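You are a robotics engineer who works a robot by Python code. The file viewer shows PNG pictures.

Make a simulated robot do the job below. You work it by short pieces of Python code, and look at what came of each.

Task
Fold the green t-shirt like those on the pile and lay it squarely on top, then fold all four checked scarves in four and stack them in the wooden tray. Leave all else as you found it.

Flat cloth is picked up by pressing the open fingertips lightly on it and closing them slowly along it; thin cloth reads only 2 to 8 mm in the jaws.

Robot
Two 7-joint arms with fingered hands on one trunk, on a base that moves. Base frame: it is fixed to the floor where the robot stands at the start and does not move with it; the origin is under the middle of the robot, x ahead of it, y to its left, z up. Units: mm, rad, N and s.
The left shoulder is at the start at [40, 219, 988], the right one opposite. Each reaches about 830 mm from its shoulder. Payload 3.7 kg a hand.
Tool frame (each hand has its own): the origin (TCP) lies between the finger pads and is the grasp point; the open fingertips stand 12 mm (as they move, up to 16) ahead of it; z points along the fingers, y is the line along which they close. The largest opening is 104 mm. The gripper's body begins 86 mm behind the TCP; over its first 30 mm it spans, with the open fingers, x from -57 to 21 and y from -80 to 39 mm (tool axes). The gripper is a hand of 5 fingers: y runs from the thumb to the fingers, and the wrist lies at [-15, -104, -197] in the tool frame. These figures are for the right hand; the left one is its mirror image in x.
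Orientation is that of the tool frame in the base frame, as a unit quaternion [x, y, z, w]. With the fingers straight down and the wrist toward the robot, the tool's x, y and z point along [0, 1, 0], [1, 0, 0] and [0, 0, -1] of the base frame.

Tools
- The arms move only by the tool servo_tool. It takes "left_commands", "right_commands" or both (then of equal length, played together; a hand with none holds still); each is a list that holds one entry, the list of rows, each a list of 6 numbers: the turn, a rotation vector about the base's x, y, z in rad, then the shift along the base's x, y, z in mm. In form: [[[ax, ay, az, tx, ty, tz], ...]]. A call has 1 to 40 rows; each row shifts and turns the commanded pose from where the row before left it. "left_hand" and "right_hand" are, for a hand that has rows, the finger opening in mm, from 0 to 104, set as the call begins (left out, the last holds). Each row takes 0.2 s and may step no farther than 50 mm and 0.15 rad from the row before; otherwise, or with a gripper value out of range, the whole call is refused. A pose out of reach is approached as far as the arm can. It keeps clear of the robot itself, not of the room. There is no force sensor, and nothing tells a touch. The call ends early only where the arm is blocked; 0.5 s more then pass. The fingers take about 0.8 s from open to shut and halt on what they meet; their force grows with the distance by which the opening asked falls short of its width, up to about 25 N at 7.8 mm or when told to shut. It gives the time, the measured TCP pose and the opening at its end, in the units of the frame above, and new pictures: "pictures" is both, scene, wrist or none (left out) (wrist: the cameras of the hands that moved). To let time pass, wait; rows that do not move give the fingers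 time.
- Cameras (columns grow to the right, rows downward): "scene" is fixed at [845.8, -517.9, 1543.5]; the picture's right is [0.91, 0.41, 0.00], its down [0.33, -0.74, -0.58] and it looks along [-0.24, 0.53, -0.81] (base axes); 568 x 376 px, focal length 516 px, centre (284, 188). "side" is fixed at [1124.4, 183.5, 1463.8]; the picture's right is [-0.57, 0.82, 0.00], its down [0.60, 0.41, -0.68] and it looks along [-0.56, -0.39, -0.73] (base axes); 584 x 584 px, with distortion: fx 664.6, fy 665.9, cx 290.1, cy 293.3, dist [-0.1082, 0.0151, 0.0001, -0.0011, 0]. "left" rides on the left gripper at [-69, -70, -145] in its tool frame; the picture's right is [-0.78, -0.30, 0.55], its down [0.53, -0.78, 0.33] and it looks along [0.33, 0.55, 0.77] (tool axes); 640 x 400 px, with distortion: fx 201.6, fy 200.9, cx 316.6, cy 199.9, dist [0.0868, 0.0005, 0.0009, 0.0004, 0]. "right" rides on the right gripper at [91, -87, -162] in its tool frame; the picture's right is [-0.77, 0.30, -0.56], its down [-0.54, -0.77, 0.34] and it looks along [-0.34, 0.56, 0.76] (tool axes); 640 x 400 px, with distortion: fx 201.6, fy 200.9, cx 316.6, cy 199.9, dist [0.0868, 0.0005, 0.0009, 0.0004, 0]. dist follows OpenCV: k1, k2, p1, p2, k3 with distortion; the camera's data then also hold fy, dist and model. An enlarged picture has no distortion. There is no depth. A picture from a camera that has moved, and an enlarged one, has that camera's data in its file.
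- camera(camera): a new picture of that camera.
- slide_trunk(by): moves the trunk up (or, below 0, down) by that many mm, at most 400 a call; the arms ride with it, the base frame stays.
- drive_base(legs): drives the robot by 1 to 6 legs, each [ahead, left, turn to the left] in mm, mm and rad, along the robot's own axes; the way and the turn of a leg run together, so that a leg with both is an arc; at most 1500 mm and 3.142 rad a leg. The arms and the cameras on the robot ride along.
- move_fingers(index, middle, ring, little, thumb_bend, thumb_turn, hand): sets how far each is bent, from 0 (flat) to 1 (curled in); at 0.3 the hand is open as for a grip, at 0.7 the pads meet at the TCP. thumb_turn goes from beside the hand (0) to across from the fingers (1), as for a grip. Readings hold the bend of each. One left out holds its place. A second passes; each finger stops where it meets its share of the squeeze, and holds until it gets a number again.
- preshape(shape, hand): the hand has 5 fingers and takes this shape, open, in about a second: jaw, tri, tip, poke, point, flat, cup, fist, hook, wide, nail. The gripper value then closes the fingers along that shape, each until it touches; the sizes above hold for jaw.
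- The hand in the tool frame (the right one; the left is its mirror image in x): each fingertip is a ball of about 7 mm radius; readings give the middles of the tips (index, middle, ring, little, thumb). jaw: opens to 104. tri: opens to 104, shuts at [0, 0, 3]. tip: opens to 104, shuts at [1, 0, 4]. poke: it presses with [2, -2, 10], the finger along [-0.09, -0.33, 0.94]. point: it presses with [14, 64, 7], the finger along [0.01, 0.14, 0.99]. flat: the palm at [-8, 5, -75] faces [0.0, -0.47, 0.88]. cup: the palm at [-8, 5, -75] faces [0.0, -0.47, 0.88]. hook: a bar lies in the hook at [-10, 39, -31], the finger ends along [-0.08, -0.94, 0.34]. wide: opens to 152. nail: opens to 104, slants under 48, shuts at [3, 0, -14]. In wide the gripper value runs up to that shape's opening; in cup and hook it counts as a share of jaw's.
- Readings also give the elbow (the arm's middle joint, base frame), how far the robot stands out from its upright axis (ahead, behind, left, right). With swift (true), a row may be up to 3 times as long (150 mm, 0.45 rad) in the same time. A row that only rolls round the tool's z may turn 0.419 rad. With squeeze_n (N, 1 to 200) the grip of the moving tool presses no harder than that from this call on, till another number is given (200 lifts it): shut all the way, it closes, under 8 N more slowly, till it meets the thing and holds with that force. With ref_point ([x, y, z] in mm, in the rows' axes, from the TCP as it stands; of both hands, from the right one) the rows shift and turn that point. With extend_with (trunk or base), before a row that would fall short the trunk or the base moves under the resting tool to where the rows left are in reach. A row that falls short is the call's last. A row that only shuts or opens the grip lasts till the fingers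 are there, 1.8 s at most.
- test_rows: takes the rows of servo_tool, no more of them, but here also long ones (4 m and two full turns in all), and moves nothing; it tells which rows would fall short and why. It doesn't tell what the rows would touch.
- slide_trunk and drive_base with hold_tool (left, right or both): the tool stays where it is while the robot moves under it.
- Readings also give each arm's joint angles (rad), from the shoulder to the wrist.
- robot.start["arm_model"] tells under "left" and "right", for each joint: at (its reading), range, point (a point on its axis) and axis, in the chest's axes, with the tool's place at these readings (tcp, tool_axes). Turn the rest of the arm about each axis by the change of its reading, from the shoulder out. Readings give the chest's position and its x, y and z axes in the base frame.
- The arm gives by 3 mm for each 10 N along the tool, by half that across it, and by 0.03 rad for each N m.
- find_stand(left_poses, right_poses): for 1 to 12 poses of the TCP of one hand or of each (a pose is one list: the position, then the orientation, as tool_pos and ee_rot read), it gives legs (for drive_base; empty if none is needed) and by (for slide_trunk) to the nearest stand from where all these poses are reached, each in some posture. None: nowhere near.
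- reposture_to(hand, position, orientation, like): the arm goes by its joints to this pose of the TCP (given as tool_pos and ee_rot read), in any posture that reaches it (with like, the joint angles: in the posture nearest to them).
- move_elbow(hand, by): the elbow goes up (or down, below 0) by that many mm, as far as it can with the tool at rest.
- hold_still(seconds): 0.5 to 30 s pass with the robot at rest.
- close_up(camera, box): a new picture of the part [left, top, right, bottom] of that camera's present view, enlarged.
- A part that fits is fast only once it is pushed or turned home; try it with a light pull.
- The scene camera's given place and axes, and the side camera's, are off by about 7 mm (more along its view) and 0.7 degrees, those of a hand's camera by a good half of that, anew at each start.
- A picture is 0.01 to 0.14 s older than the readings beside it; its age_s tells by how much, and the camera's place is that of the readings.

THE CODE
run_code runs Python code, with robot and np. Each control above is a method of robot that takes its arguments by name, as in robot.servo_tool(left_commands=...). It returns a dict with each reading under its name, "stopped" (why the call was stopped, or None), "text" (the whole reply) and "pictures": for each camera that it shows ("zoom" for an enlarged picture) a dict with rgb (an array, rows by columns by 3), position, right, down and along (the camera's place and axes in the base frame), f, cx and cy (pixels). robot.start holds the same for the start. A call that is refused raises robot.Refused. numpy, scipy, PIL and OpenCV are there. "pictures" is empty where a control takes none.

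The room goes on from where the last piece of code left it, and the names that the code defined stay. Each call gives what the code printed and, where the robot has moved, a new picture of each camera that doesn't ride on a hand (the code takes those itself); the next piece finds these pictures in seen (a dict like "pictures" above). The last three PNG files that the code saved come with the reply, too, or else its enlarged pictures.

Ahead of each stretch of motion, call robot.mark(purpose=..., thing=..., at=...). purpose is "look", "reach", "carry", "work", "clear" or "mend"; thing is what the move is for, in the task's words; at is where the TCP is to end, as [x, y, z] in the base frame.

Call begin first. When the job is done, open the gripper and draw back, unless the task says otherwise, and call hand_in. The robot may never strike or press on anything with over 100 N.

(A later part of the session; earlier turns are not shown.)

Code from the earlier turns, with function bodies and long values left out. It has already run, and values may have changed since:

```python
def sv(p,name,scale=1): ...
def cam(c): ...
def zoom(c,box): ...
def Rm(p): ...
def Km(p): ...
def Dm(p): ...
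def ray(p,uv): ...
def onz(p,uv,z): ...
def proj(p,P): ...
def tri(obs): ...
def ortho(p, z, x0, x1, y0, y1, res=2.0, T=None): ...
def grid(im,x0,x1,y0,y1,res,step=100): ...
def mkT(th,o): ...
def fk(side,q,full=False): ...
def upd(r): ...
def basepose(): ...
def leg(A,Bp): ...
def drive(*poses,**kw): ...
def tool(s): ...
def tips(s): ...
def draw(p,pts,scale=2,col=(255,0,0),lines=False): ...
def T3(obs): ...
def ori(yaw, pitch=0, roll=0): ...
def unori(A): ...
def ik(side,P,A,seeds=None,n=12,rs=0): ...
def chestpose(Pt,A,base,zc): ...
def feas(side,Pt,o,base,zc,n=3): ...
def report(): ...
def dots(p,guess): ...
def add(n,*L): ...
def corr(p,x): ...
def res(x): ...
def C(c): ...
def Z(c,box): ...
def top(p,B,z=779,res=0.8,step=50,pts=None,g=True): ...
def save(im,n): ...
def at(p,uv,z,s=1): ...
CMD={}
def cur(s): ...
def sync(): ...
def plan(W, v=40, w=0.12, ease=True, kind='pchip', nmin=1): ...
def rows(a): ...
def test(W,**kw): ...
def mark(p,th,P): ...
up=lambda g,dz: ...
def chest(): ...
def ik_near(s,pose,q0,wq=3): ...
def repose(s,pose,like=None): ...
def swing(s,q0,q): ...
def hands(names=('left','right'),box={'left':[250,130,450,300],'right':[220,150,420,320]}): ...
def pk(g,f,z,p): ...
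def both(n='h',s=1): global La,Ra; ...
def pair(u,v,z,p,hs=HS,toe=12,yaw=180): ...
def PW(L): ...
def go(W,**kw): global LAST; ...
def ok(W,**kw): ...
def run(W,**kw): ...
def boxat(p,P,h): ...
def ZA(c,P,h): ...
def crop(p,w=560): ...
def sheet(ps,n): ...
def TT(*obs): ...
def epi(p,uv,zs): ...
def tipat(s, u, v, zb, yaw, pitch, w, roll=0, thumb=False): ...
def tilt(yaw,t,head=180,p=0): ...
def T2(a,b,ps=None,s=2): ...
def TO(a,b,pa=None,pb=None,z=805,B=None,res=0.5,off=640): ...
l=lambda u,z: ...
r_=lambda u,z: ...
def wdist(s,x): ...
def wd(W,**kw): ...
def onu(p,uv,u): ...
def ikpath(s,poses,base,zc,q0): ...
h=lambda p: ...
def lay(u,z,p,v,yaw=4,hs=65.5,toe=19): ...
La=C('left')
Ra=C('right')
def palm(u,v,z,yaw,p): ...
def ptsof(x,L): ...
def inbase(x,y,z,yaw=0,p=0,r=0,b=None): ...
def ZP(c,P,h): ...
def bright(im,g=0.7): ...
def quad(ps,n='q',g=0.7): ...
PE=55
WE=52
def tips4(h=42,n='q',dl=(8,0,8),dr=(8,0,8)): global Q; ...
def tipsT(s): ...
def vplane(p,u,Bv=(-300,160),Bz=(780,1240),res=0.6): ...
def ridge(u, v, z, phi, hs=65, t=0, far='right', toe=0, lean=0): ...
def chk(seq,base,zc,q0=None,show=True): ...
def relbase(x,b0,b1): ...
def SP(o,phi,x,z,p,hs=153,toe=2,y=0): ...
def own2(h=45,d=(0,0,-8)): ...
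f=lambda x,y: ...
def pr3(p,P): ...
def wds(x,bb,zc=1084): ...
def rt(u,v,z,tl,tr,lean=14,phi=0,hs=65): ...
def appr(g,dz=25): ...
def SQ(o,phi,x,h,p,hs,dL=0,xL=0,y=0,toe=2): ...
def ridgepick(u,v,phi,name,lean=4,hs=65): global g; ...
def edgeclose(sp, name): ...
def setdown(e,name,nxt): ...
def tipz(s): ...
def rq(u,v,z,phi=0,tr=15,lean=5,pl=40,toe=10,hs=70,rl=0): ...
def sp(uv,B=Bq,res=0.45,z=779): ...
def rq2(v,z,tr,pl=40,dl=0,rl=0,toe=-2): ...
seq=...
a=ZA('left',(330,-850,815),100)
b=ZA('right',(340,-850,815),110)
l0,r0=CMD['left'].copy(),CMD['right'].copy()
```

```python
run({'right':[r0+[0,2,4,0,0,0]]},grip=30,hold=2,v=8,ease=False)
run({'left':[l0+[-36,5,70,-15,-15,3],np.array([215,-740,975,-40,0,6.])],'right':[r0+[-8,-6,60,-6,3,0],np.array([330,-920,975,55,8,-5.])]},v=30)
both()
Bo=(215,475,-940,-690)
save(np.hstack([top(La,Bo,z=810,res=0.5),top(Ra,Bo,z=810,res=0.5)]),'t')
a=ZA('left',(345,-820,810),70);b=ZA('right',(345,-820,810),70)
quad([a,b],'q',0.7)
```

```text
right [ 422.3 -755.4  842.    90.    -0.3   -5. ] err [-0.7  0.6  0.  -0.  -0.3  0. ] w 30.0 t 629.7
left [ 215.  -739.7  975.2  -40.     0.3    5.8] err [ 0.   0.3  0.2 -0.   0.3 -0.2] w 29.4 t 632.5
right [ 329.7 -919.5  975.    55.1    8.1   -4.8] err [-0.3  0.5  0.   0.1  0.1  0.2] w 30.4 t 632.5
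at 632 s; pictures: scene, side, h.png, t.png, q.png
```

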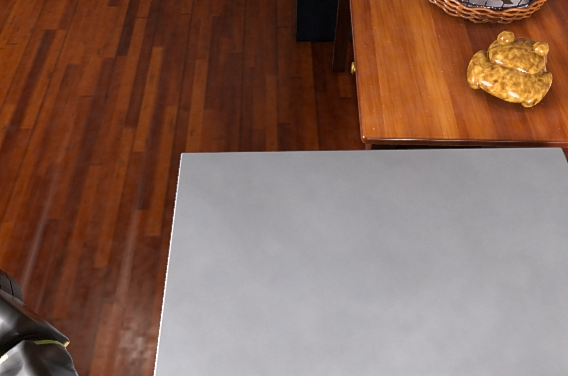

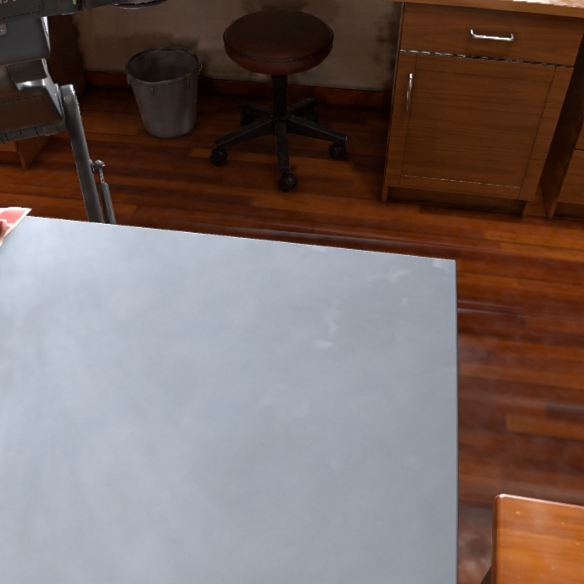

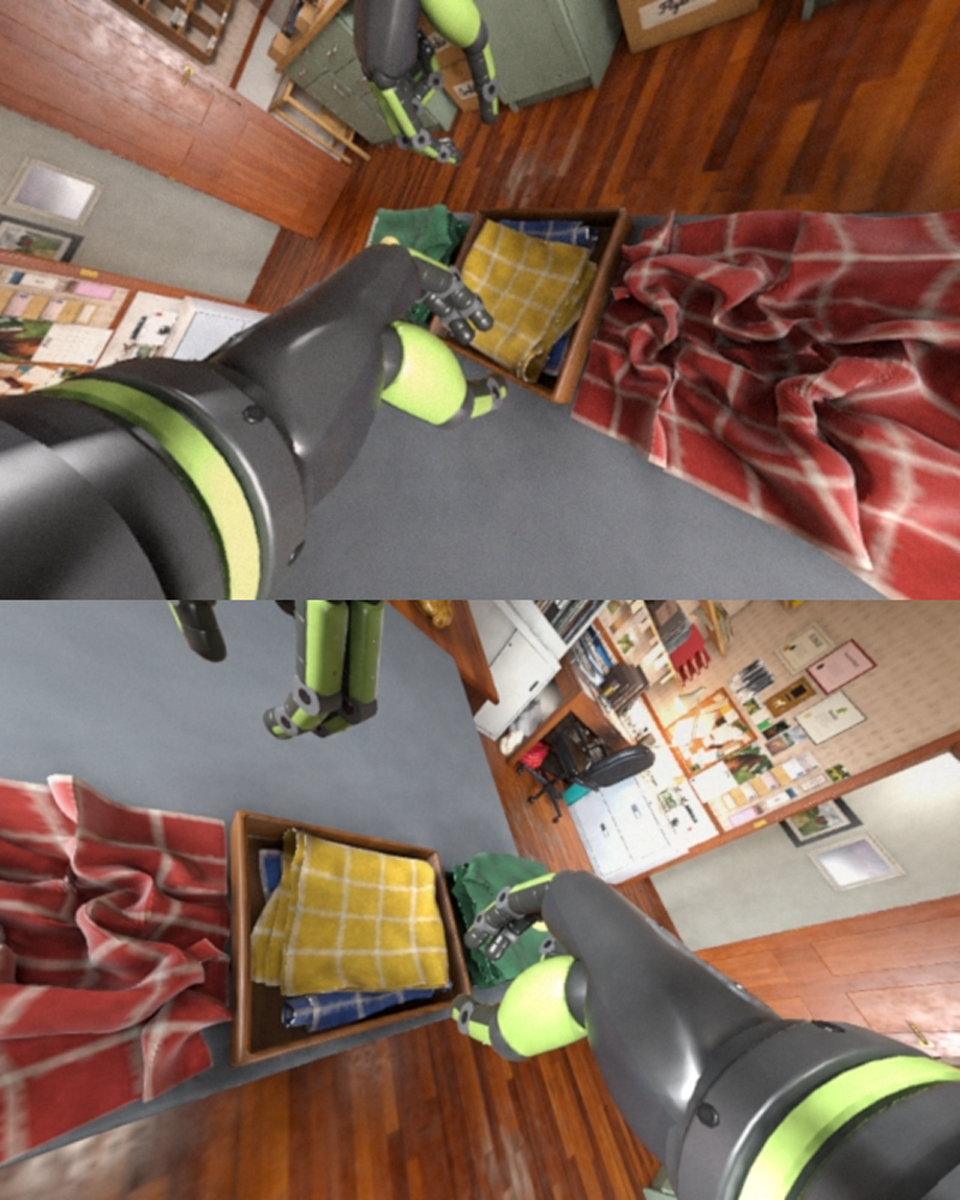

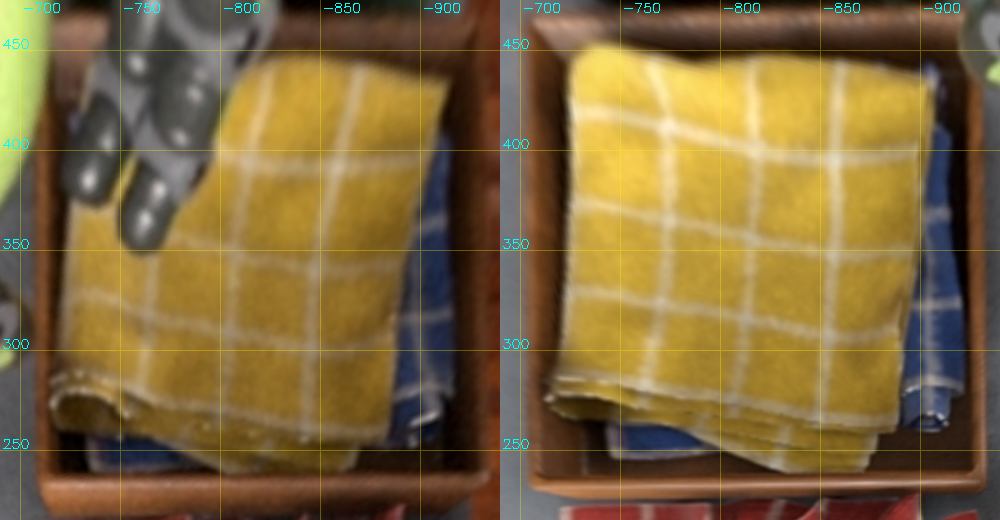

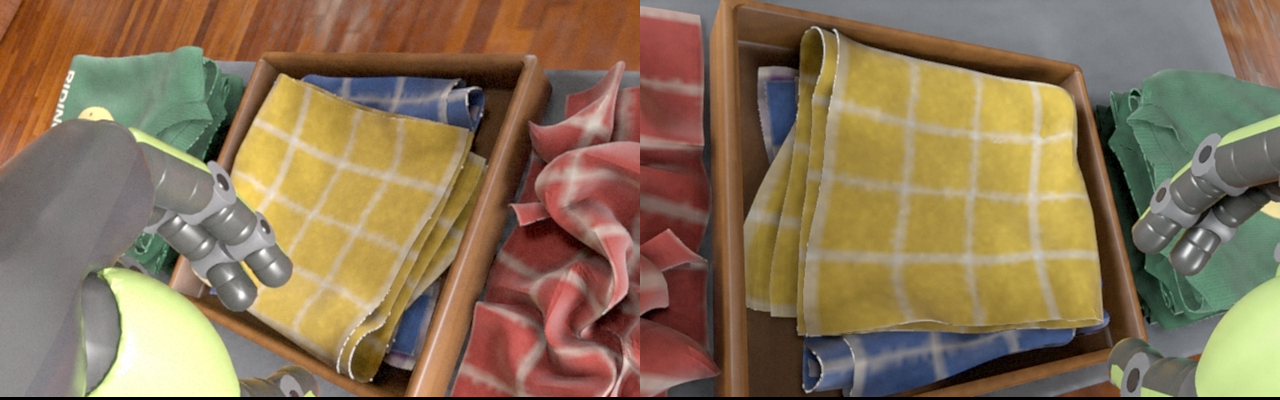

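```python
for n,pa,pb in [('c',(232,315),(747,316)),('r',(312,328),(826,328)),('far',(340,163),(835,160)),('l',(148,305),(661,306)),('farR',(446,80),(934,78)),('nearR',(388,437),(896,431)),('tube',(78,372),(583,378)),('k3far',(255,160),(754,147))]:
    print(n,TO(pa,pb,z=810,B=Bo,off=500))
save(top(La,(-30,260,-960,-660),z=783,res=0.4),'t')
```

```text
c (array([ 323.1, -808.2,  799.2]), [1.8, 1.8])
r (array([ 316.6, -849.3,  799.4]), [1.5, 1.5])
far (array([ 391.9, -858.8,  813. ]), [1.0, 1.0])
l (array([ 327.2, -764.7,  801.1]), [1.5, 1.5])
farR (array([ 427.1, -908.5,  819. ]), [1.4, 1.4])
nearR (array([ 261. , -886.9,  802. ]), [0.4, 0.4])
tube (array([ 287.8, -729.7,  809.1]), [1.6, 1.6])
k3far (array([ 400.6, -817.5,  807.4]), [2.4, 2.4])
at 632 s; pictures: t.png
```

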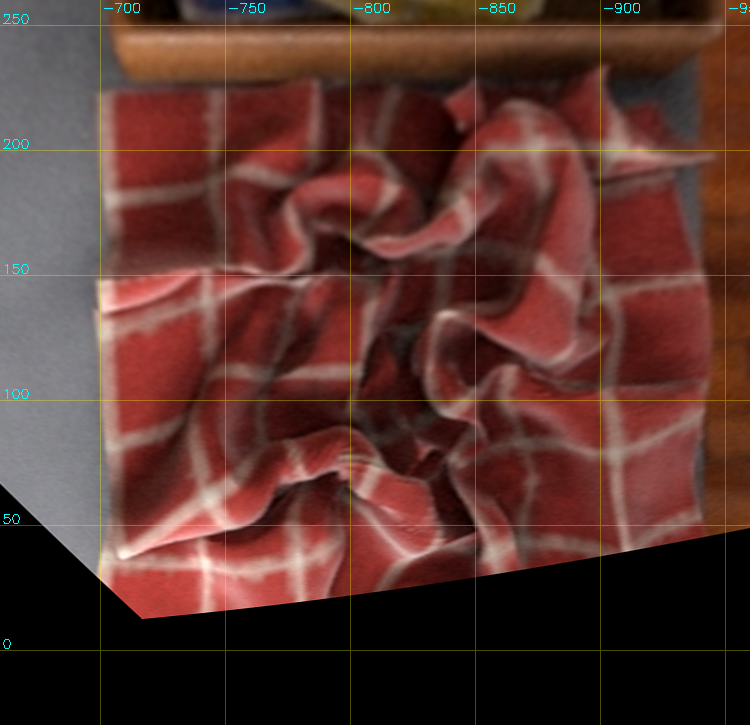

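```python
BR=(-450,-815,6);b0=basepose()
pl=np.array([20,-714,975,-8,8,0.]);pr=np.array([20,-918,975,8,8,0.])
mark('reach','red checked scarf',pl)
W={'left':[relbase(pl,BR,b0)],'right':[relbase(pr,BR,b0)]};print(W)
run(W,grip=WE,v=36)
drive(BR);sync();report()
both()
a=ZA('left',(30,-815,785),125);b=ZA('right',(30,-815,785),125)
save(np.vstack([top(a,(-50,120,-980,-660),z=780,res=0.33,step=20),top(b,(-50,120,-980,-660),z=780,res=0.33,step=20)]),'t')
quad([a,b],'q',0.7)
```

```text
{'left': [array([ 137.7, -624.9,  975. ,   13.5,    8. ,    0. ])], 'right': [array([ 212.3, -814.7,  975. ,   29.5,    8. ,    0. ])]}
left [ 137.5 -623.5  975.2   13.6    8.    -0.1] err [-0.2  1.4  0.2  0.2  0.  -0.1] w 51.7 t 634.8
right [ 210.9 -814.9  975.3   29.7    8.    -0.2] err [-1.4 -0.1  0.3  0.2  0.  -0.2] w 51.2 t 634.8
base [-448.9 -814.2    5.3] t 636.9
left [  17.8 -711.3  975.4] [-7.9  8.2 -0.1] w 51.7 q [1.87, 0.63, -1.67, 2.11, 1.05, -1.29, 1.36] elbow [-192. -396. 1167.]
right [  16.4 -916.1  975.8] [ 8.2  8.1 -0.3] w 51.2 q [1.84, 0.89, -1.61, 2.28, 1.04, -1.43, 1.39] elbow [ -155. -1239.  1147.]
base [-448.9 -814.2    5.3] chest z 1089.4 t 636.9
at 637 s; pictures: scene, side, h.png, t.png, q.png
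```

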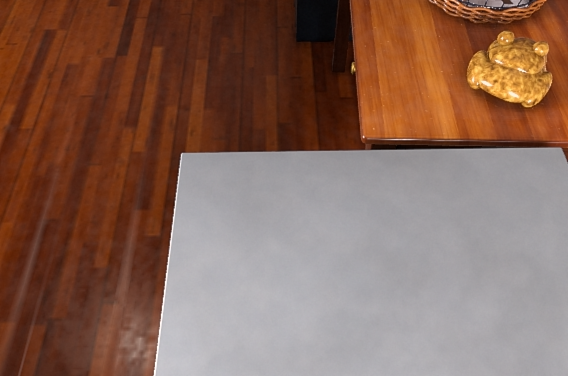

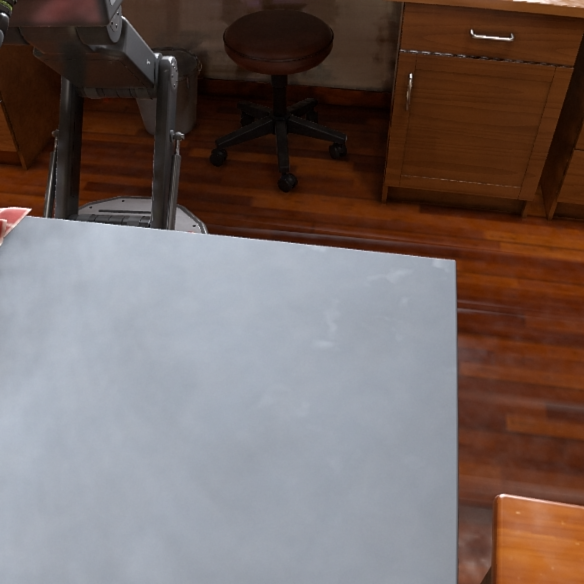

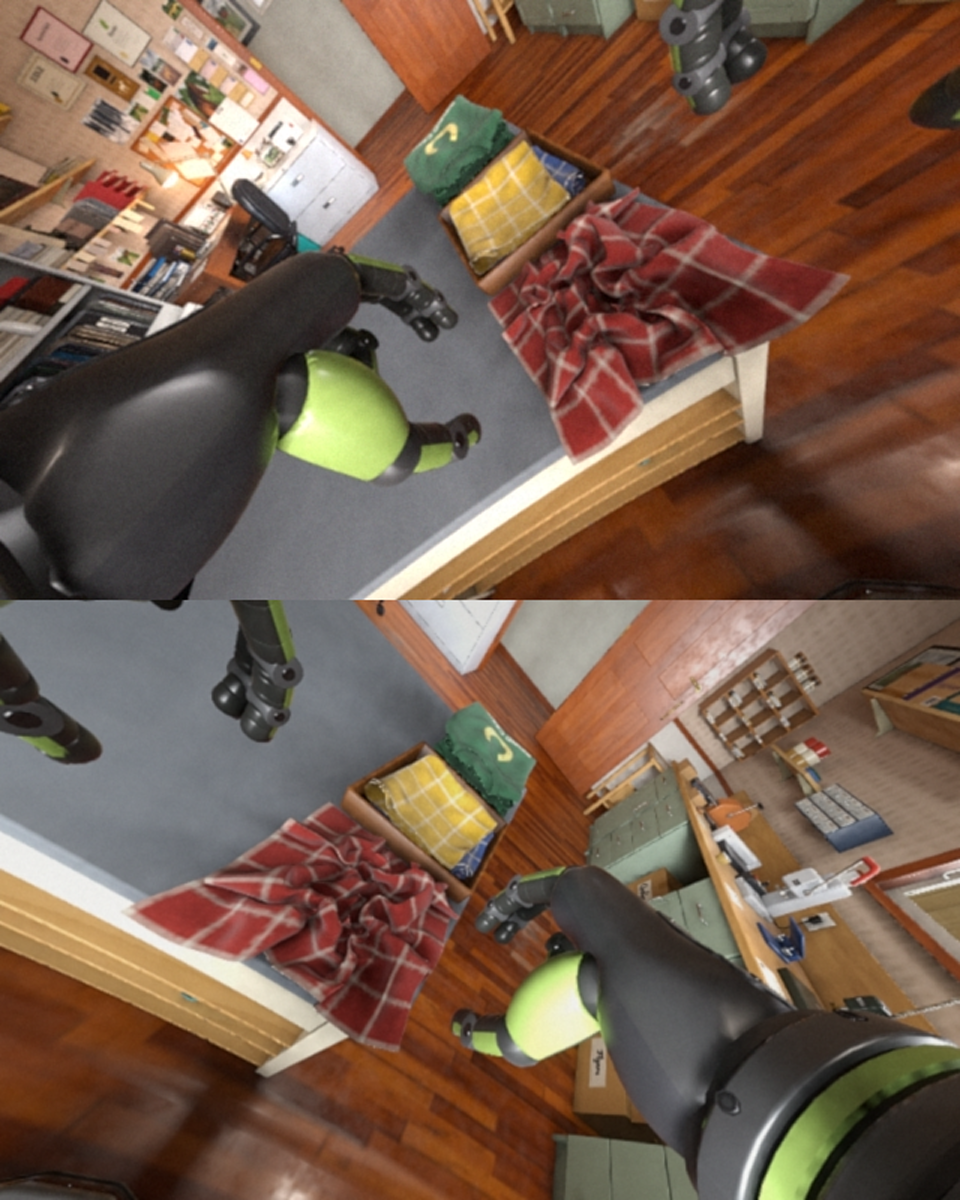

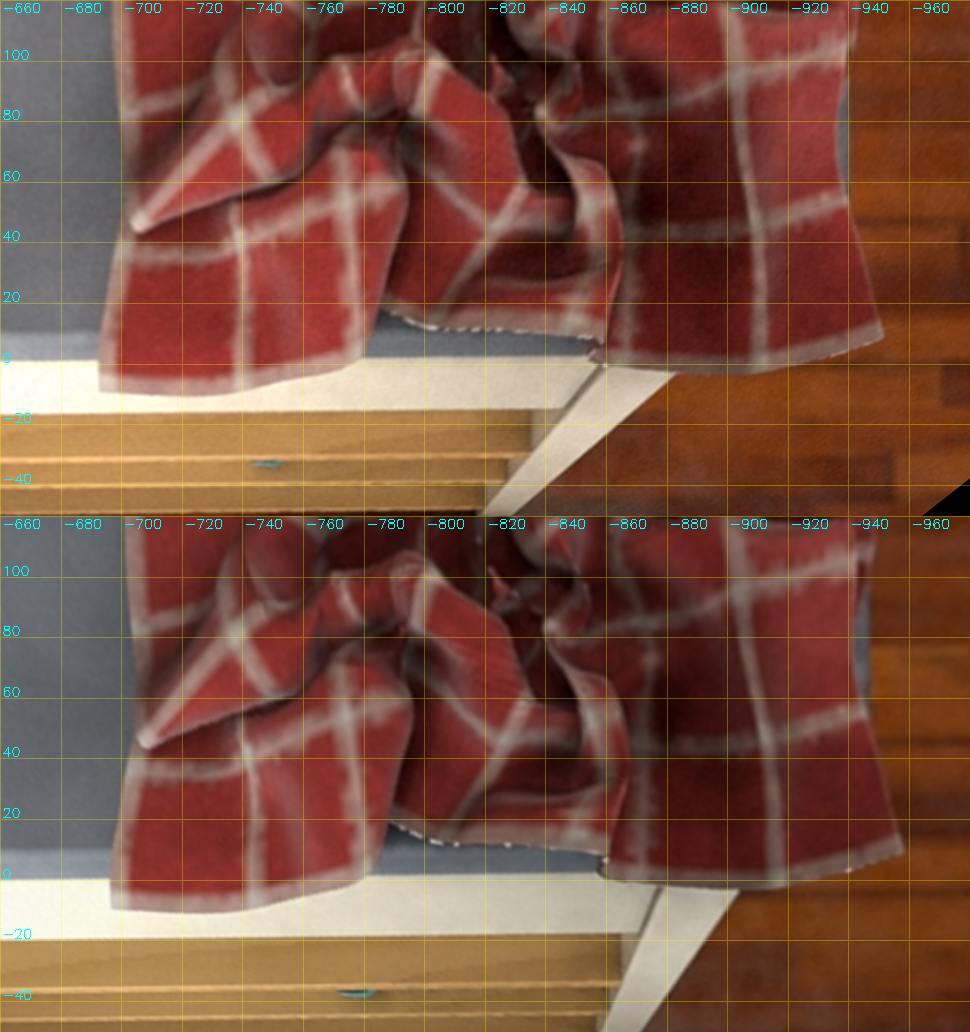

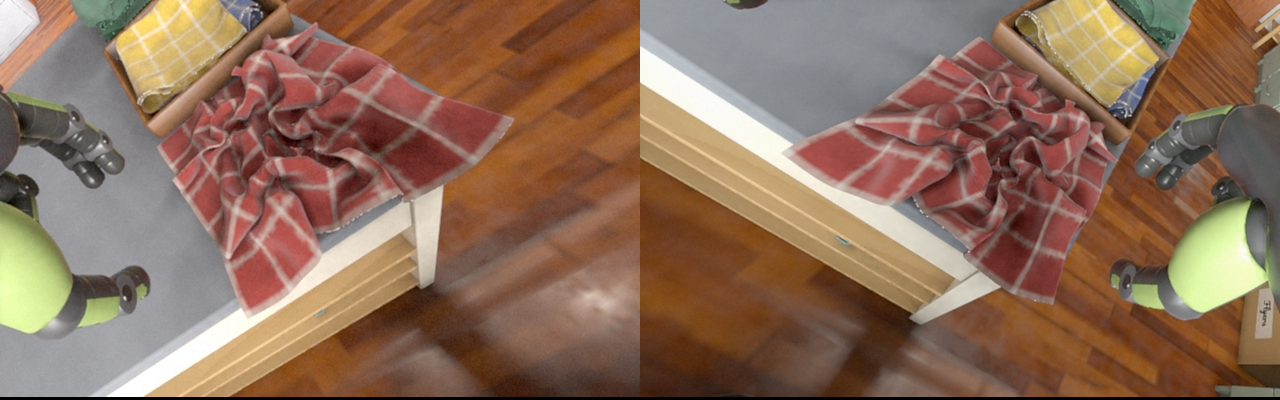

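```python
vl,vr=-717,-928
gl=tipat('left',11,vl,776.5,-6,PE,WE);gr=tipat('right',20,vr,776.5,4,PE,WE)
mark('reach','red checked scarf',gl)
run({'left':appr(gl,18),'right':appr(gr,18)},v=30)
q1=[ZA('left',(5,vl,780),40),ZA('right',(10,vr,780),40)]
run({'left':[gl],'right':[gr]},v=9,ease=False)
run({'left':[tipat('left',1,vl,776.5,-6,PE,WE)],'right':[tipat('right',1,vr+3,776.5,4,PE,WE)]},v=9,ease=False)
quad(q1+[ZA('left',(0,vl,776),40),ZA('right',(0,vr,776),40)],'q',0.55)
```

```text
left [ -11.6 -718.1  779.9   -6.1   55.1    0.3] err [ 0.1 -1.   0.  -0.1  0.1  0.3] w 51.7 t 639.3
right [  -1.7 -927.5  776.9    4.2   54.9   -0.3] err [ 1.  -0.4  0.   0.2 -0.1 -0.3] w 51.2 t 639.3
left [ -11.3 -717.3  762.8   -5.8   55.1    0. ] err [ 0.4 -0.1  0.9  0.2  0.1  0. ] w 52.9 t 640.3
right [  -2.5 -927.6  759.3    4.2   54.9   -0.3] err [ 0.1 -0.5  0.4  0.2 -0.1 -0.3] w 52.1 t 640.3
left [ -21.8 -717.2  761.1   -5.9   54.9    0.1] err [-0.2 -0.  -0.8  0.1 -0.1  0.1] w 50.8 t 642.2
right [ -20.2 -924.9  758.2    4.2   54.8   -0.3] err [ 1.4 -0.8 -0.7  0.2 -0.2 -0.3] w 51.9 t 642.2
at 643 s; pictures: scene, side, q.png
```

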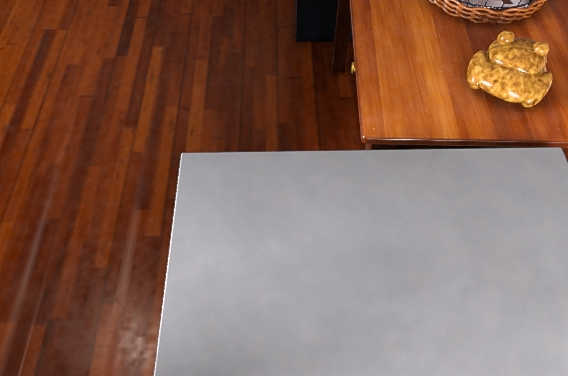

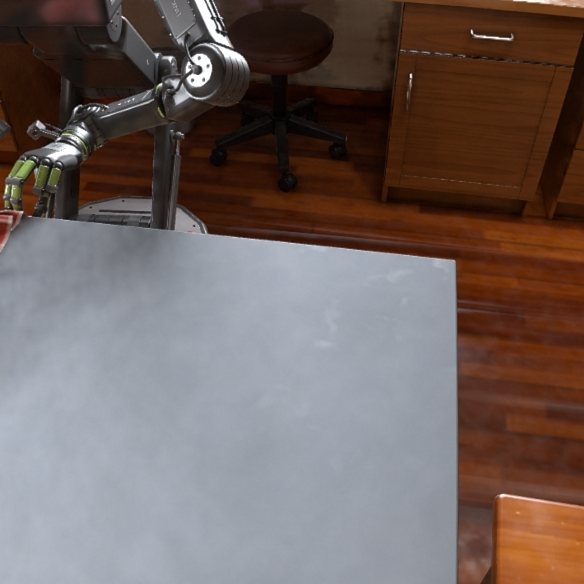

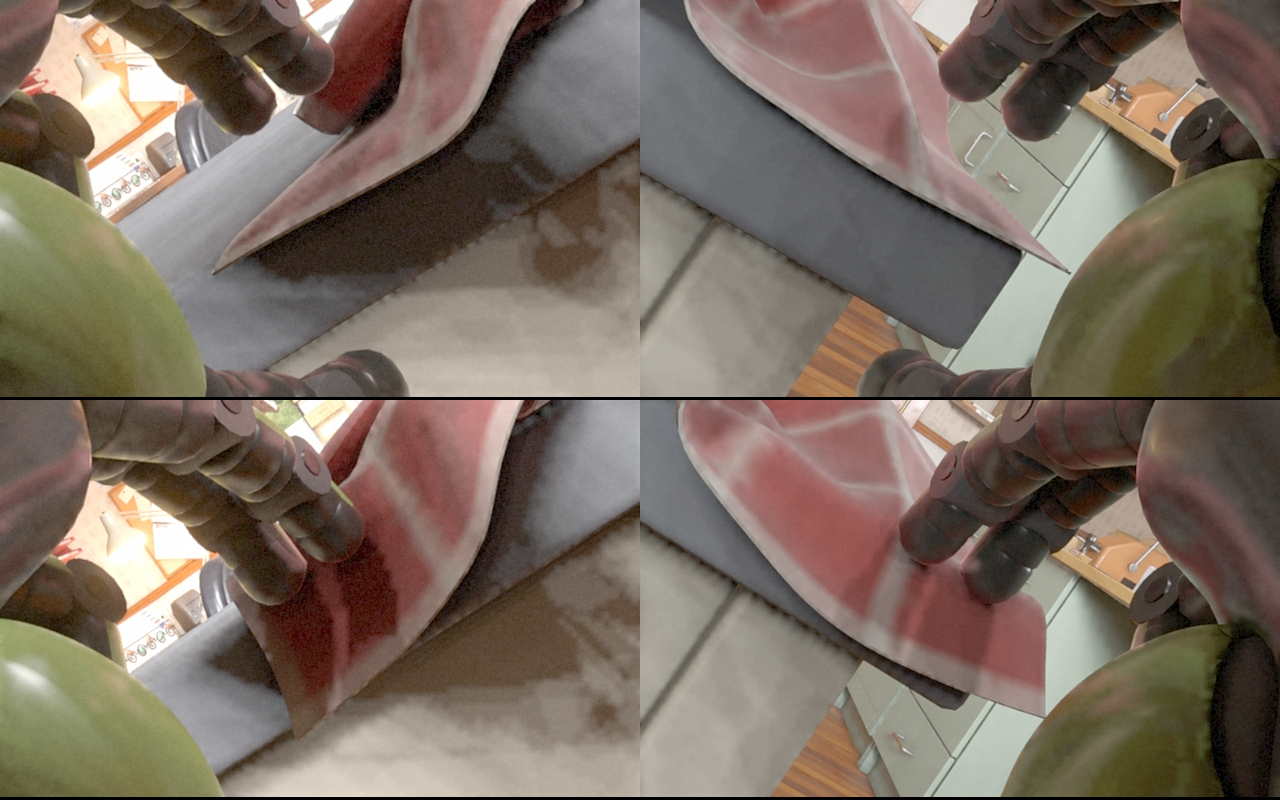

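```python
vr2=vr+3
run({'left':[tipat('left',3,vl,779,-6,68,WE)],'right':[tipat('right',3.5,vr2,779,4,68,WE)]},v=10,ease=False)
quad([ZA('left',(0,vl,770),40),ZA('right',(0,vr,770),40),ZA('right',(0,vl,770),50),ZA('left',(0,vr,770),50)],'q',0.55)
```

```text
left [ -13.1 -717.6  759.9   -5.7   67.9   -0.1] err [ 0.3  0.2 -0.   0.3 -0.1 -0.1] w 51.9 t 643.5
right [ -11.8 -924.   756.5    3.3   68.     0.6] err [ 1.1 -0.4 -0.4 -0.7  0.   0.6] w 52.1 t 643.5
at 644 s; pictures: scene, side, q.png
```

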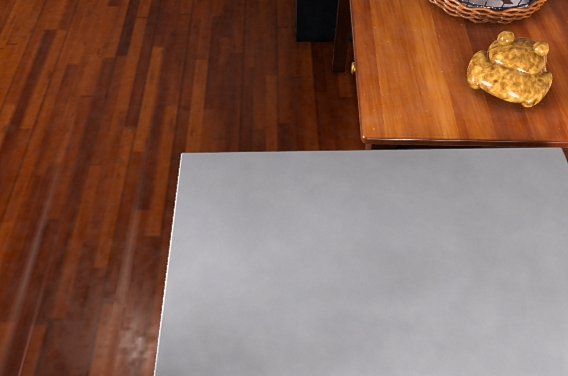

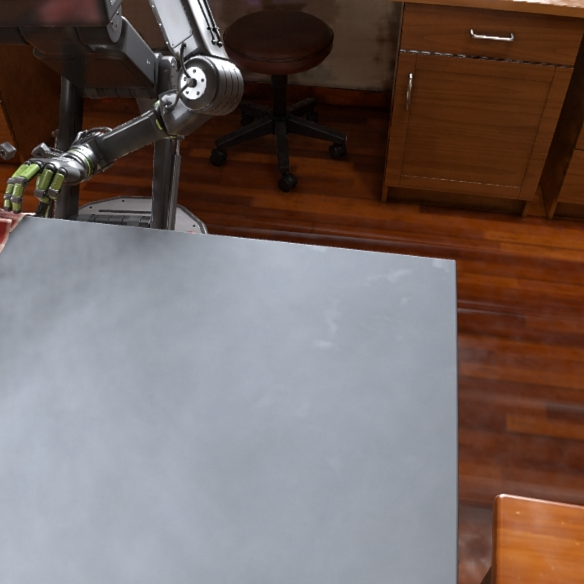

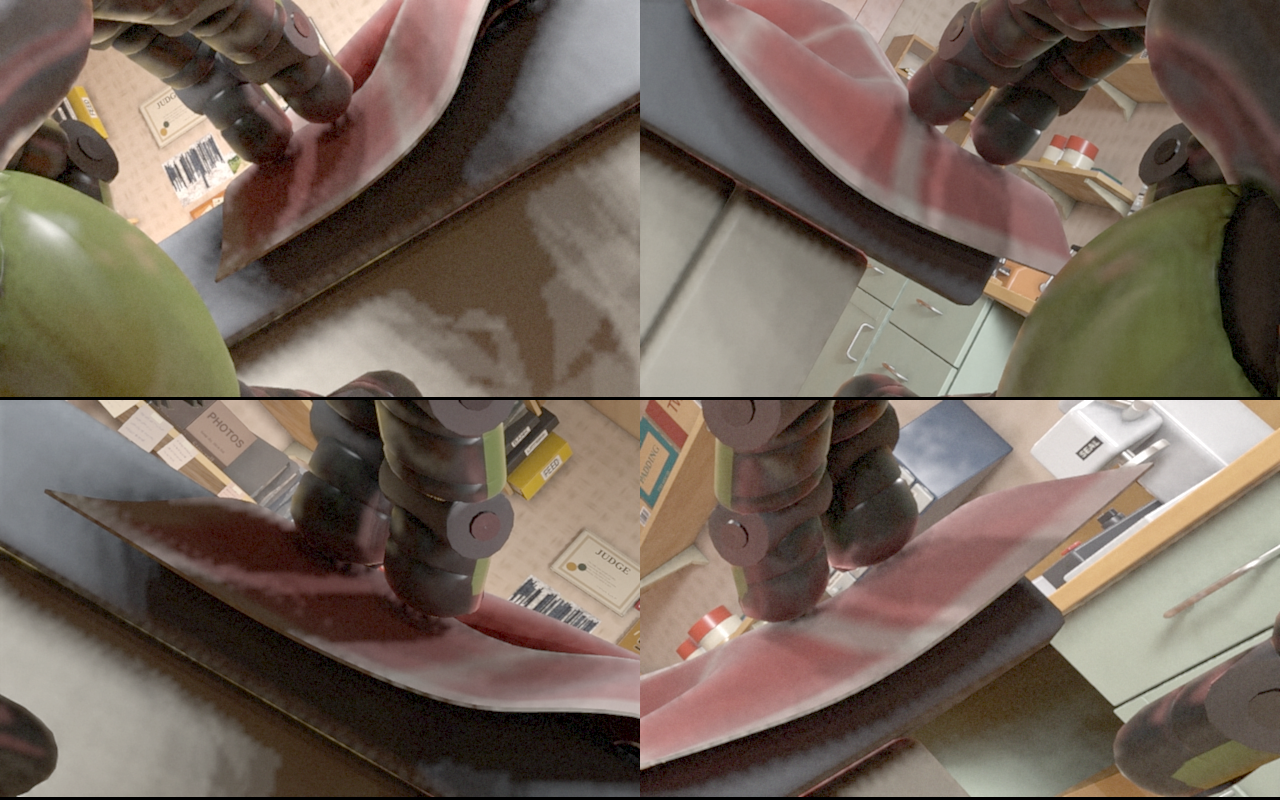

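```python
run({'left':[tipat('left',2,vl,780,-6,68,24)],'right':[tipat('right',1.5,vr2,780,4,68,24)]},grip=24,sq=7,v=14,ease=False,hold=1)
q1=[ZA('left',(-8,vl,770),36),ZA('right',(-8,vr,770),36)]
run({'left':[np.array([-11,vl-0.5,792,-6,64,0.])],'right':[np.array([-11.5,vr2+0.5,789,4,64,0.])]},grip=0,sq=7,hold=3,v=16,ease=False)
quad(q1+own2(36,(0,0,0)),'q',0.55)
```

```text
left [  -8.9 -717.9  773.7   -5.7   67.6   -0.1] err [ 0.3  0.4 -0.2  0.3 -0.4 -0.1] w 28.6 t 644.6
right [  -7.9 -924.   770.5    3.4   67.9    0.5] err [ 1.8 -0.7 -0.4 -0.6 -0.1  0.5] w 25.4 t 644.6
left [ -10.6 -717.9  791.8   -5.7   63.9   -0.1] err [ 0.4 -0.4 -0.2  0.3 -0.1 -0.1] w 0.0 t 646.1
right [  -9.8 -924.8  788.1    3.9   64.1    0.2] err [ 1.7 -0.3 -0.9 -0.1  0.1  0.2] w 0.0 t 646.1
at 646 s; pictures: scene, side, q.png
```

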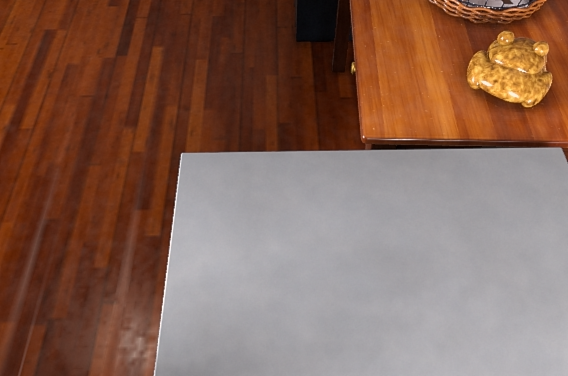

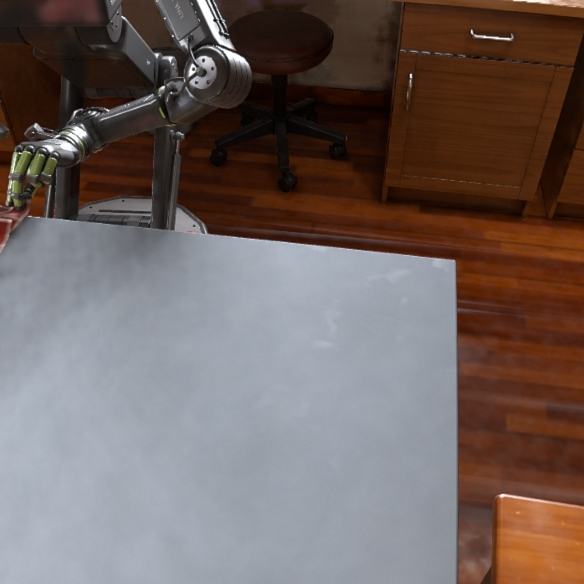

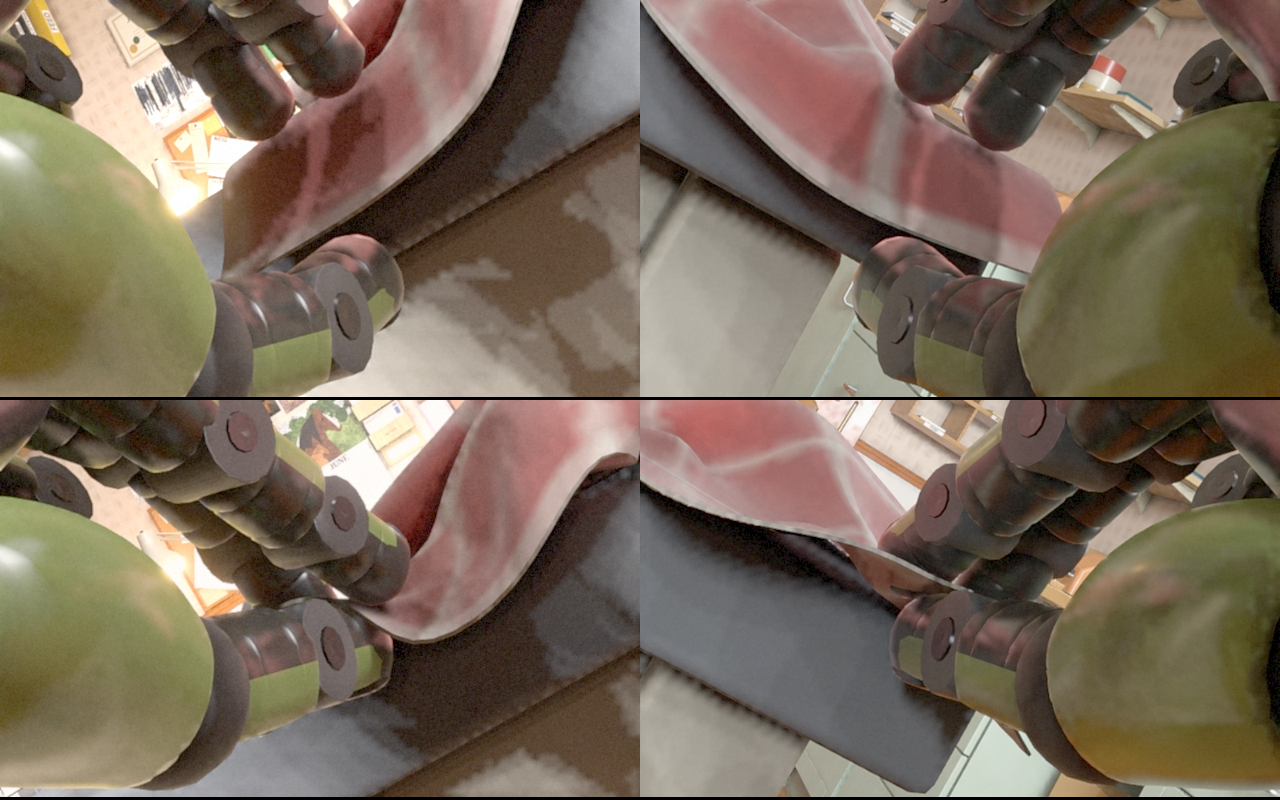

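```python
vc=-485;o=(0,vc);HS=148;BY=(-448,-595,8);b0=basepose()
hg=[relbase(x,BY,b0) for x in SQ(o,0,-45,380,10,HS,toe=3)];print(hg)
m1=(np.array([2,-690,850,-6,45,0.]),np.array([2,-920,847,4,45,0.]))
m2=(np.array([10,-635,985,-6,25,0.]),np.array([5,-918,982,2,25,0.]))
mark('work','red checked scarf',hg[0])
run(PW([m1,m2,hg]),grip=0,sq=10,v=28)
both()
```

```text
[array([ -34.4, -575.1, 1161. ,   -5.7,   10. ,    0. ]), array([ -48.2, -870.8, 1158. ,    0.3,   10. ,    0. ])]
right hand would fall short: row 6, 7, 8, 9 (row 6: joint 4 at its end (1 is at the shoulder); short by 8.0 mm and 0.017 rad; another posture of the arm reaches the last pose; with extend_with the robot looks for a place from which the rows are in reach)
left fingertips at the last pose, as now bent (base frame): [[614.0, -561.0, 1157.0], [610.0, -544.0, 1155.0], [586.0, -534.0, 1214.0], [580.0, -524.0, 1220.0], [601.0, -554.0, 1155.0]]
right fingertips at the last pose, as now bent (base frame): [[722.0, -816.0, 1154.0], [729.0, -831.0, 1152.0], [719.0, -855.0, 1210.0], [722.0, -867.0, 1217.0], [717.0, -828.0, 1152.0]]
Traceback (most recent call last):
  File "code249", line 6, in <module>
    run(PW([m1,m2,hg]),grip=0,sq=10,v=28)
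    ~~~^^^^^^^^^^^^^^^^^^^^^^^^^^^^^^^^^^
  File "code34", line 19, in run
    if not ok(W,**pk_): raise RuntimeError('not in reach')
                        ^^^^^^^^^^^^^^^^^^^^^^^^^^^^^^^^^^
RuntimeError: not in reach
at 646 s; pictures: scene, side
```

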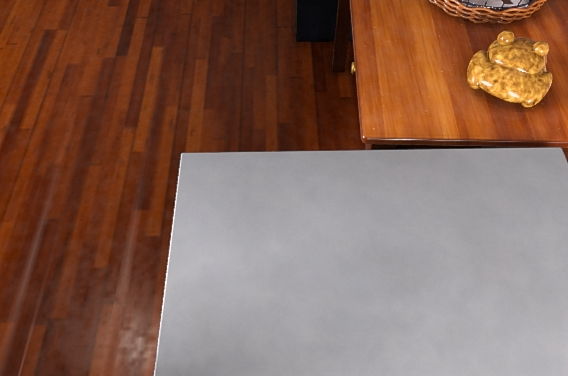

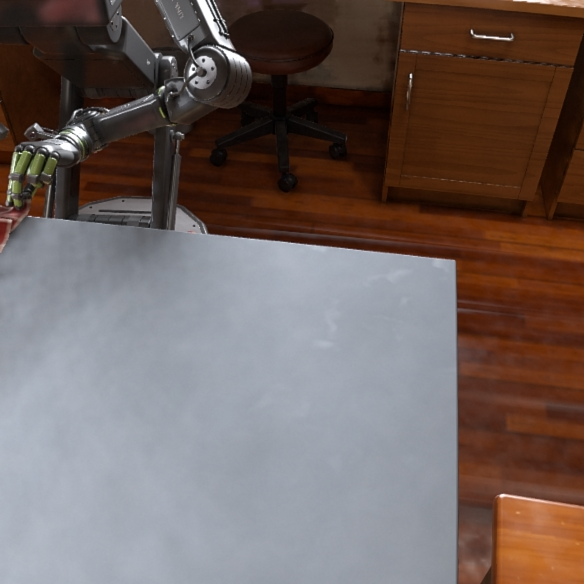

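```python
m1=(np.array([30,-692,850,-6,42,0.]),np.array([30,-920,847,4,42,0.]))
m2=(np.array([55,-640,985,-6,22,0.]),np.array([50,-915,982,2,22,0.]))
hg=[relbase(x,BY,b0) for x in SQ(o,0,20,384,14,HS,toe=3)];print(hg)
mark('work','red checked scarf',hg[0])
run(PW([m1,m2,hg]),grip=0,sq=10,v=28)
both()
```

```text
[array([  30.5, -578.1, 1165. ,   -5.7,   14. ,    0. ]), array([  16.8, -873.8, 1162. ,    0.3,   14. ,    0. ])]
left [  30.6 -579.  1164.6   -5.8   14.3   -0.1] err [ 0.1 -0.9 -0.4 -0.2  0.3 -0.1] w 0.0 t 650.8
right [  17.3 -874.4 1161.5    0.5   14.    -0. ] err [ 0.6 -0.6 -0.5  0.2 -0.  -0. ] w 0.0 t 650.8
at 652 s; pictures: scene, side, h.png
```

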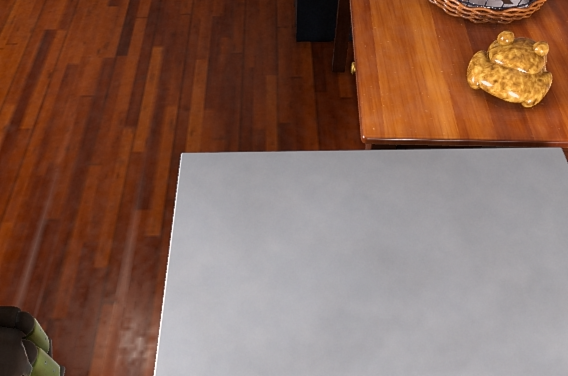

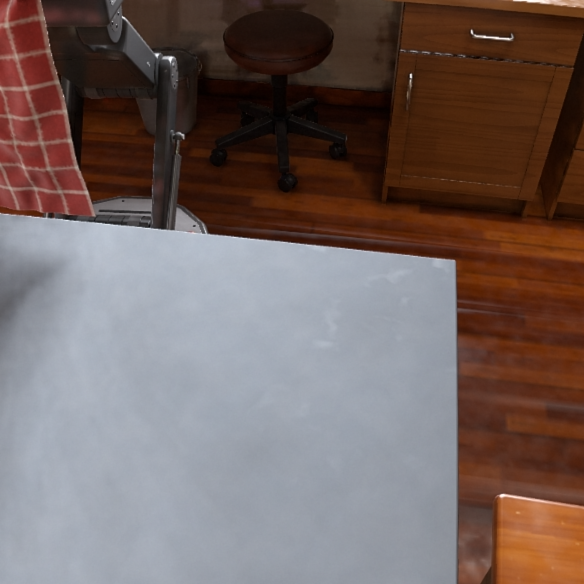

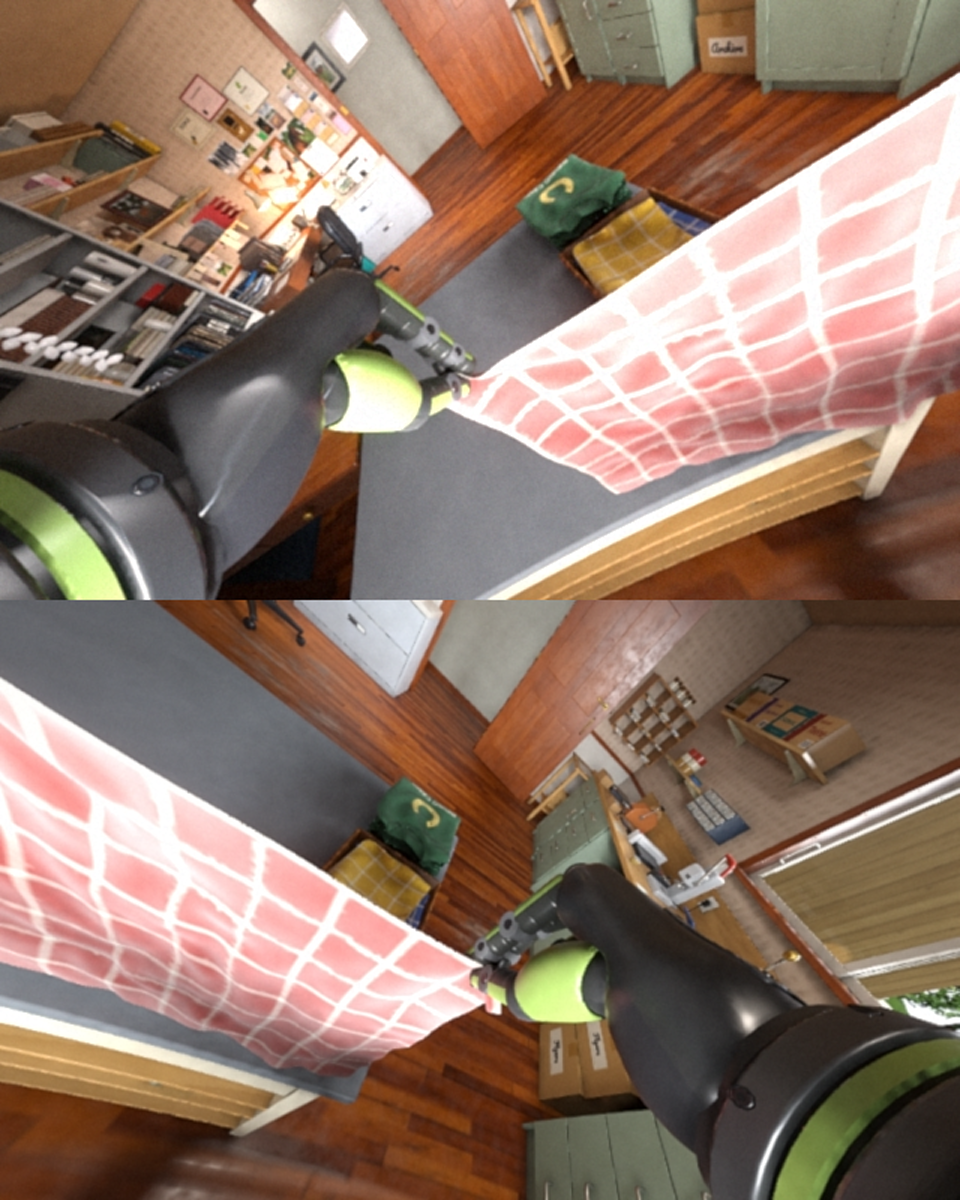

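```python
mark('carry','red checked scarf',SQ(o,0,20,384,14,HS)[0])
drive(BY);sync();report()
Sd=C('side');both()
save(np.hstack([vplane(Sd,24,Bv=(-700,-250),Bz=(770,1200),res=0.7),vplane(Ra,24,Bv=(-700,-250),Bz=(770,1200),res=0.7)]),'t')
tips4(34,dl=(0,8,-5),dr=(0,-8,-5))
```

```text
base [-447.1 -594.3    8.1] t 655.0
left [  17.5 -337.8 1164. ] [-3.  13.8 -0.3] w 0.0 q [2.15, 0.91, -1.47, 1.86, 1.45, -1.37, 0.81] elbow [-302. -114. 1207.]
right [  19.1 -633.3 1161.4] [ 3.3 14.  -0.1] w 0.0 q [2.11, 0.6, -1.34, 1.96, 1.3, -1.77, 1.36] elbow [-124. -936. 1234.]
base [-447.1 -594.3    8.1] chest z 1089.3 t 655.0
at 657 s; pictures: scene, side, h.png, t.png, q.png
```

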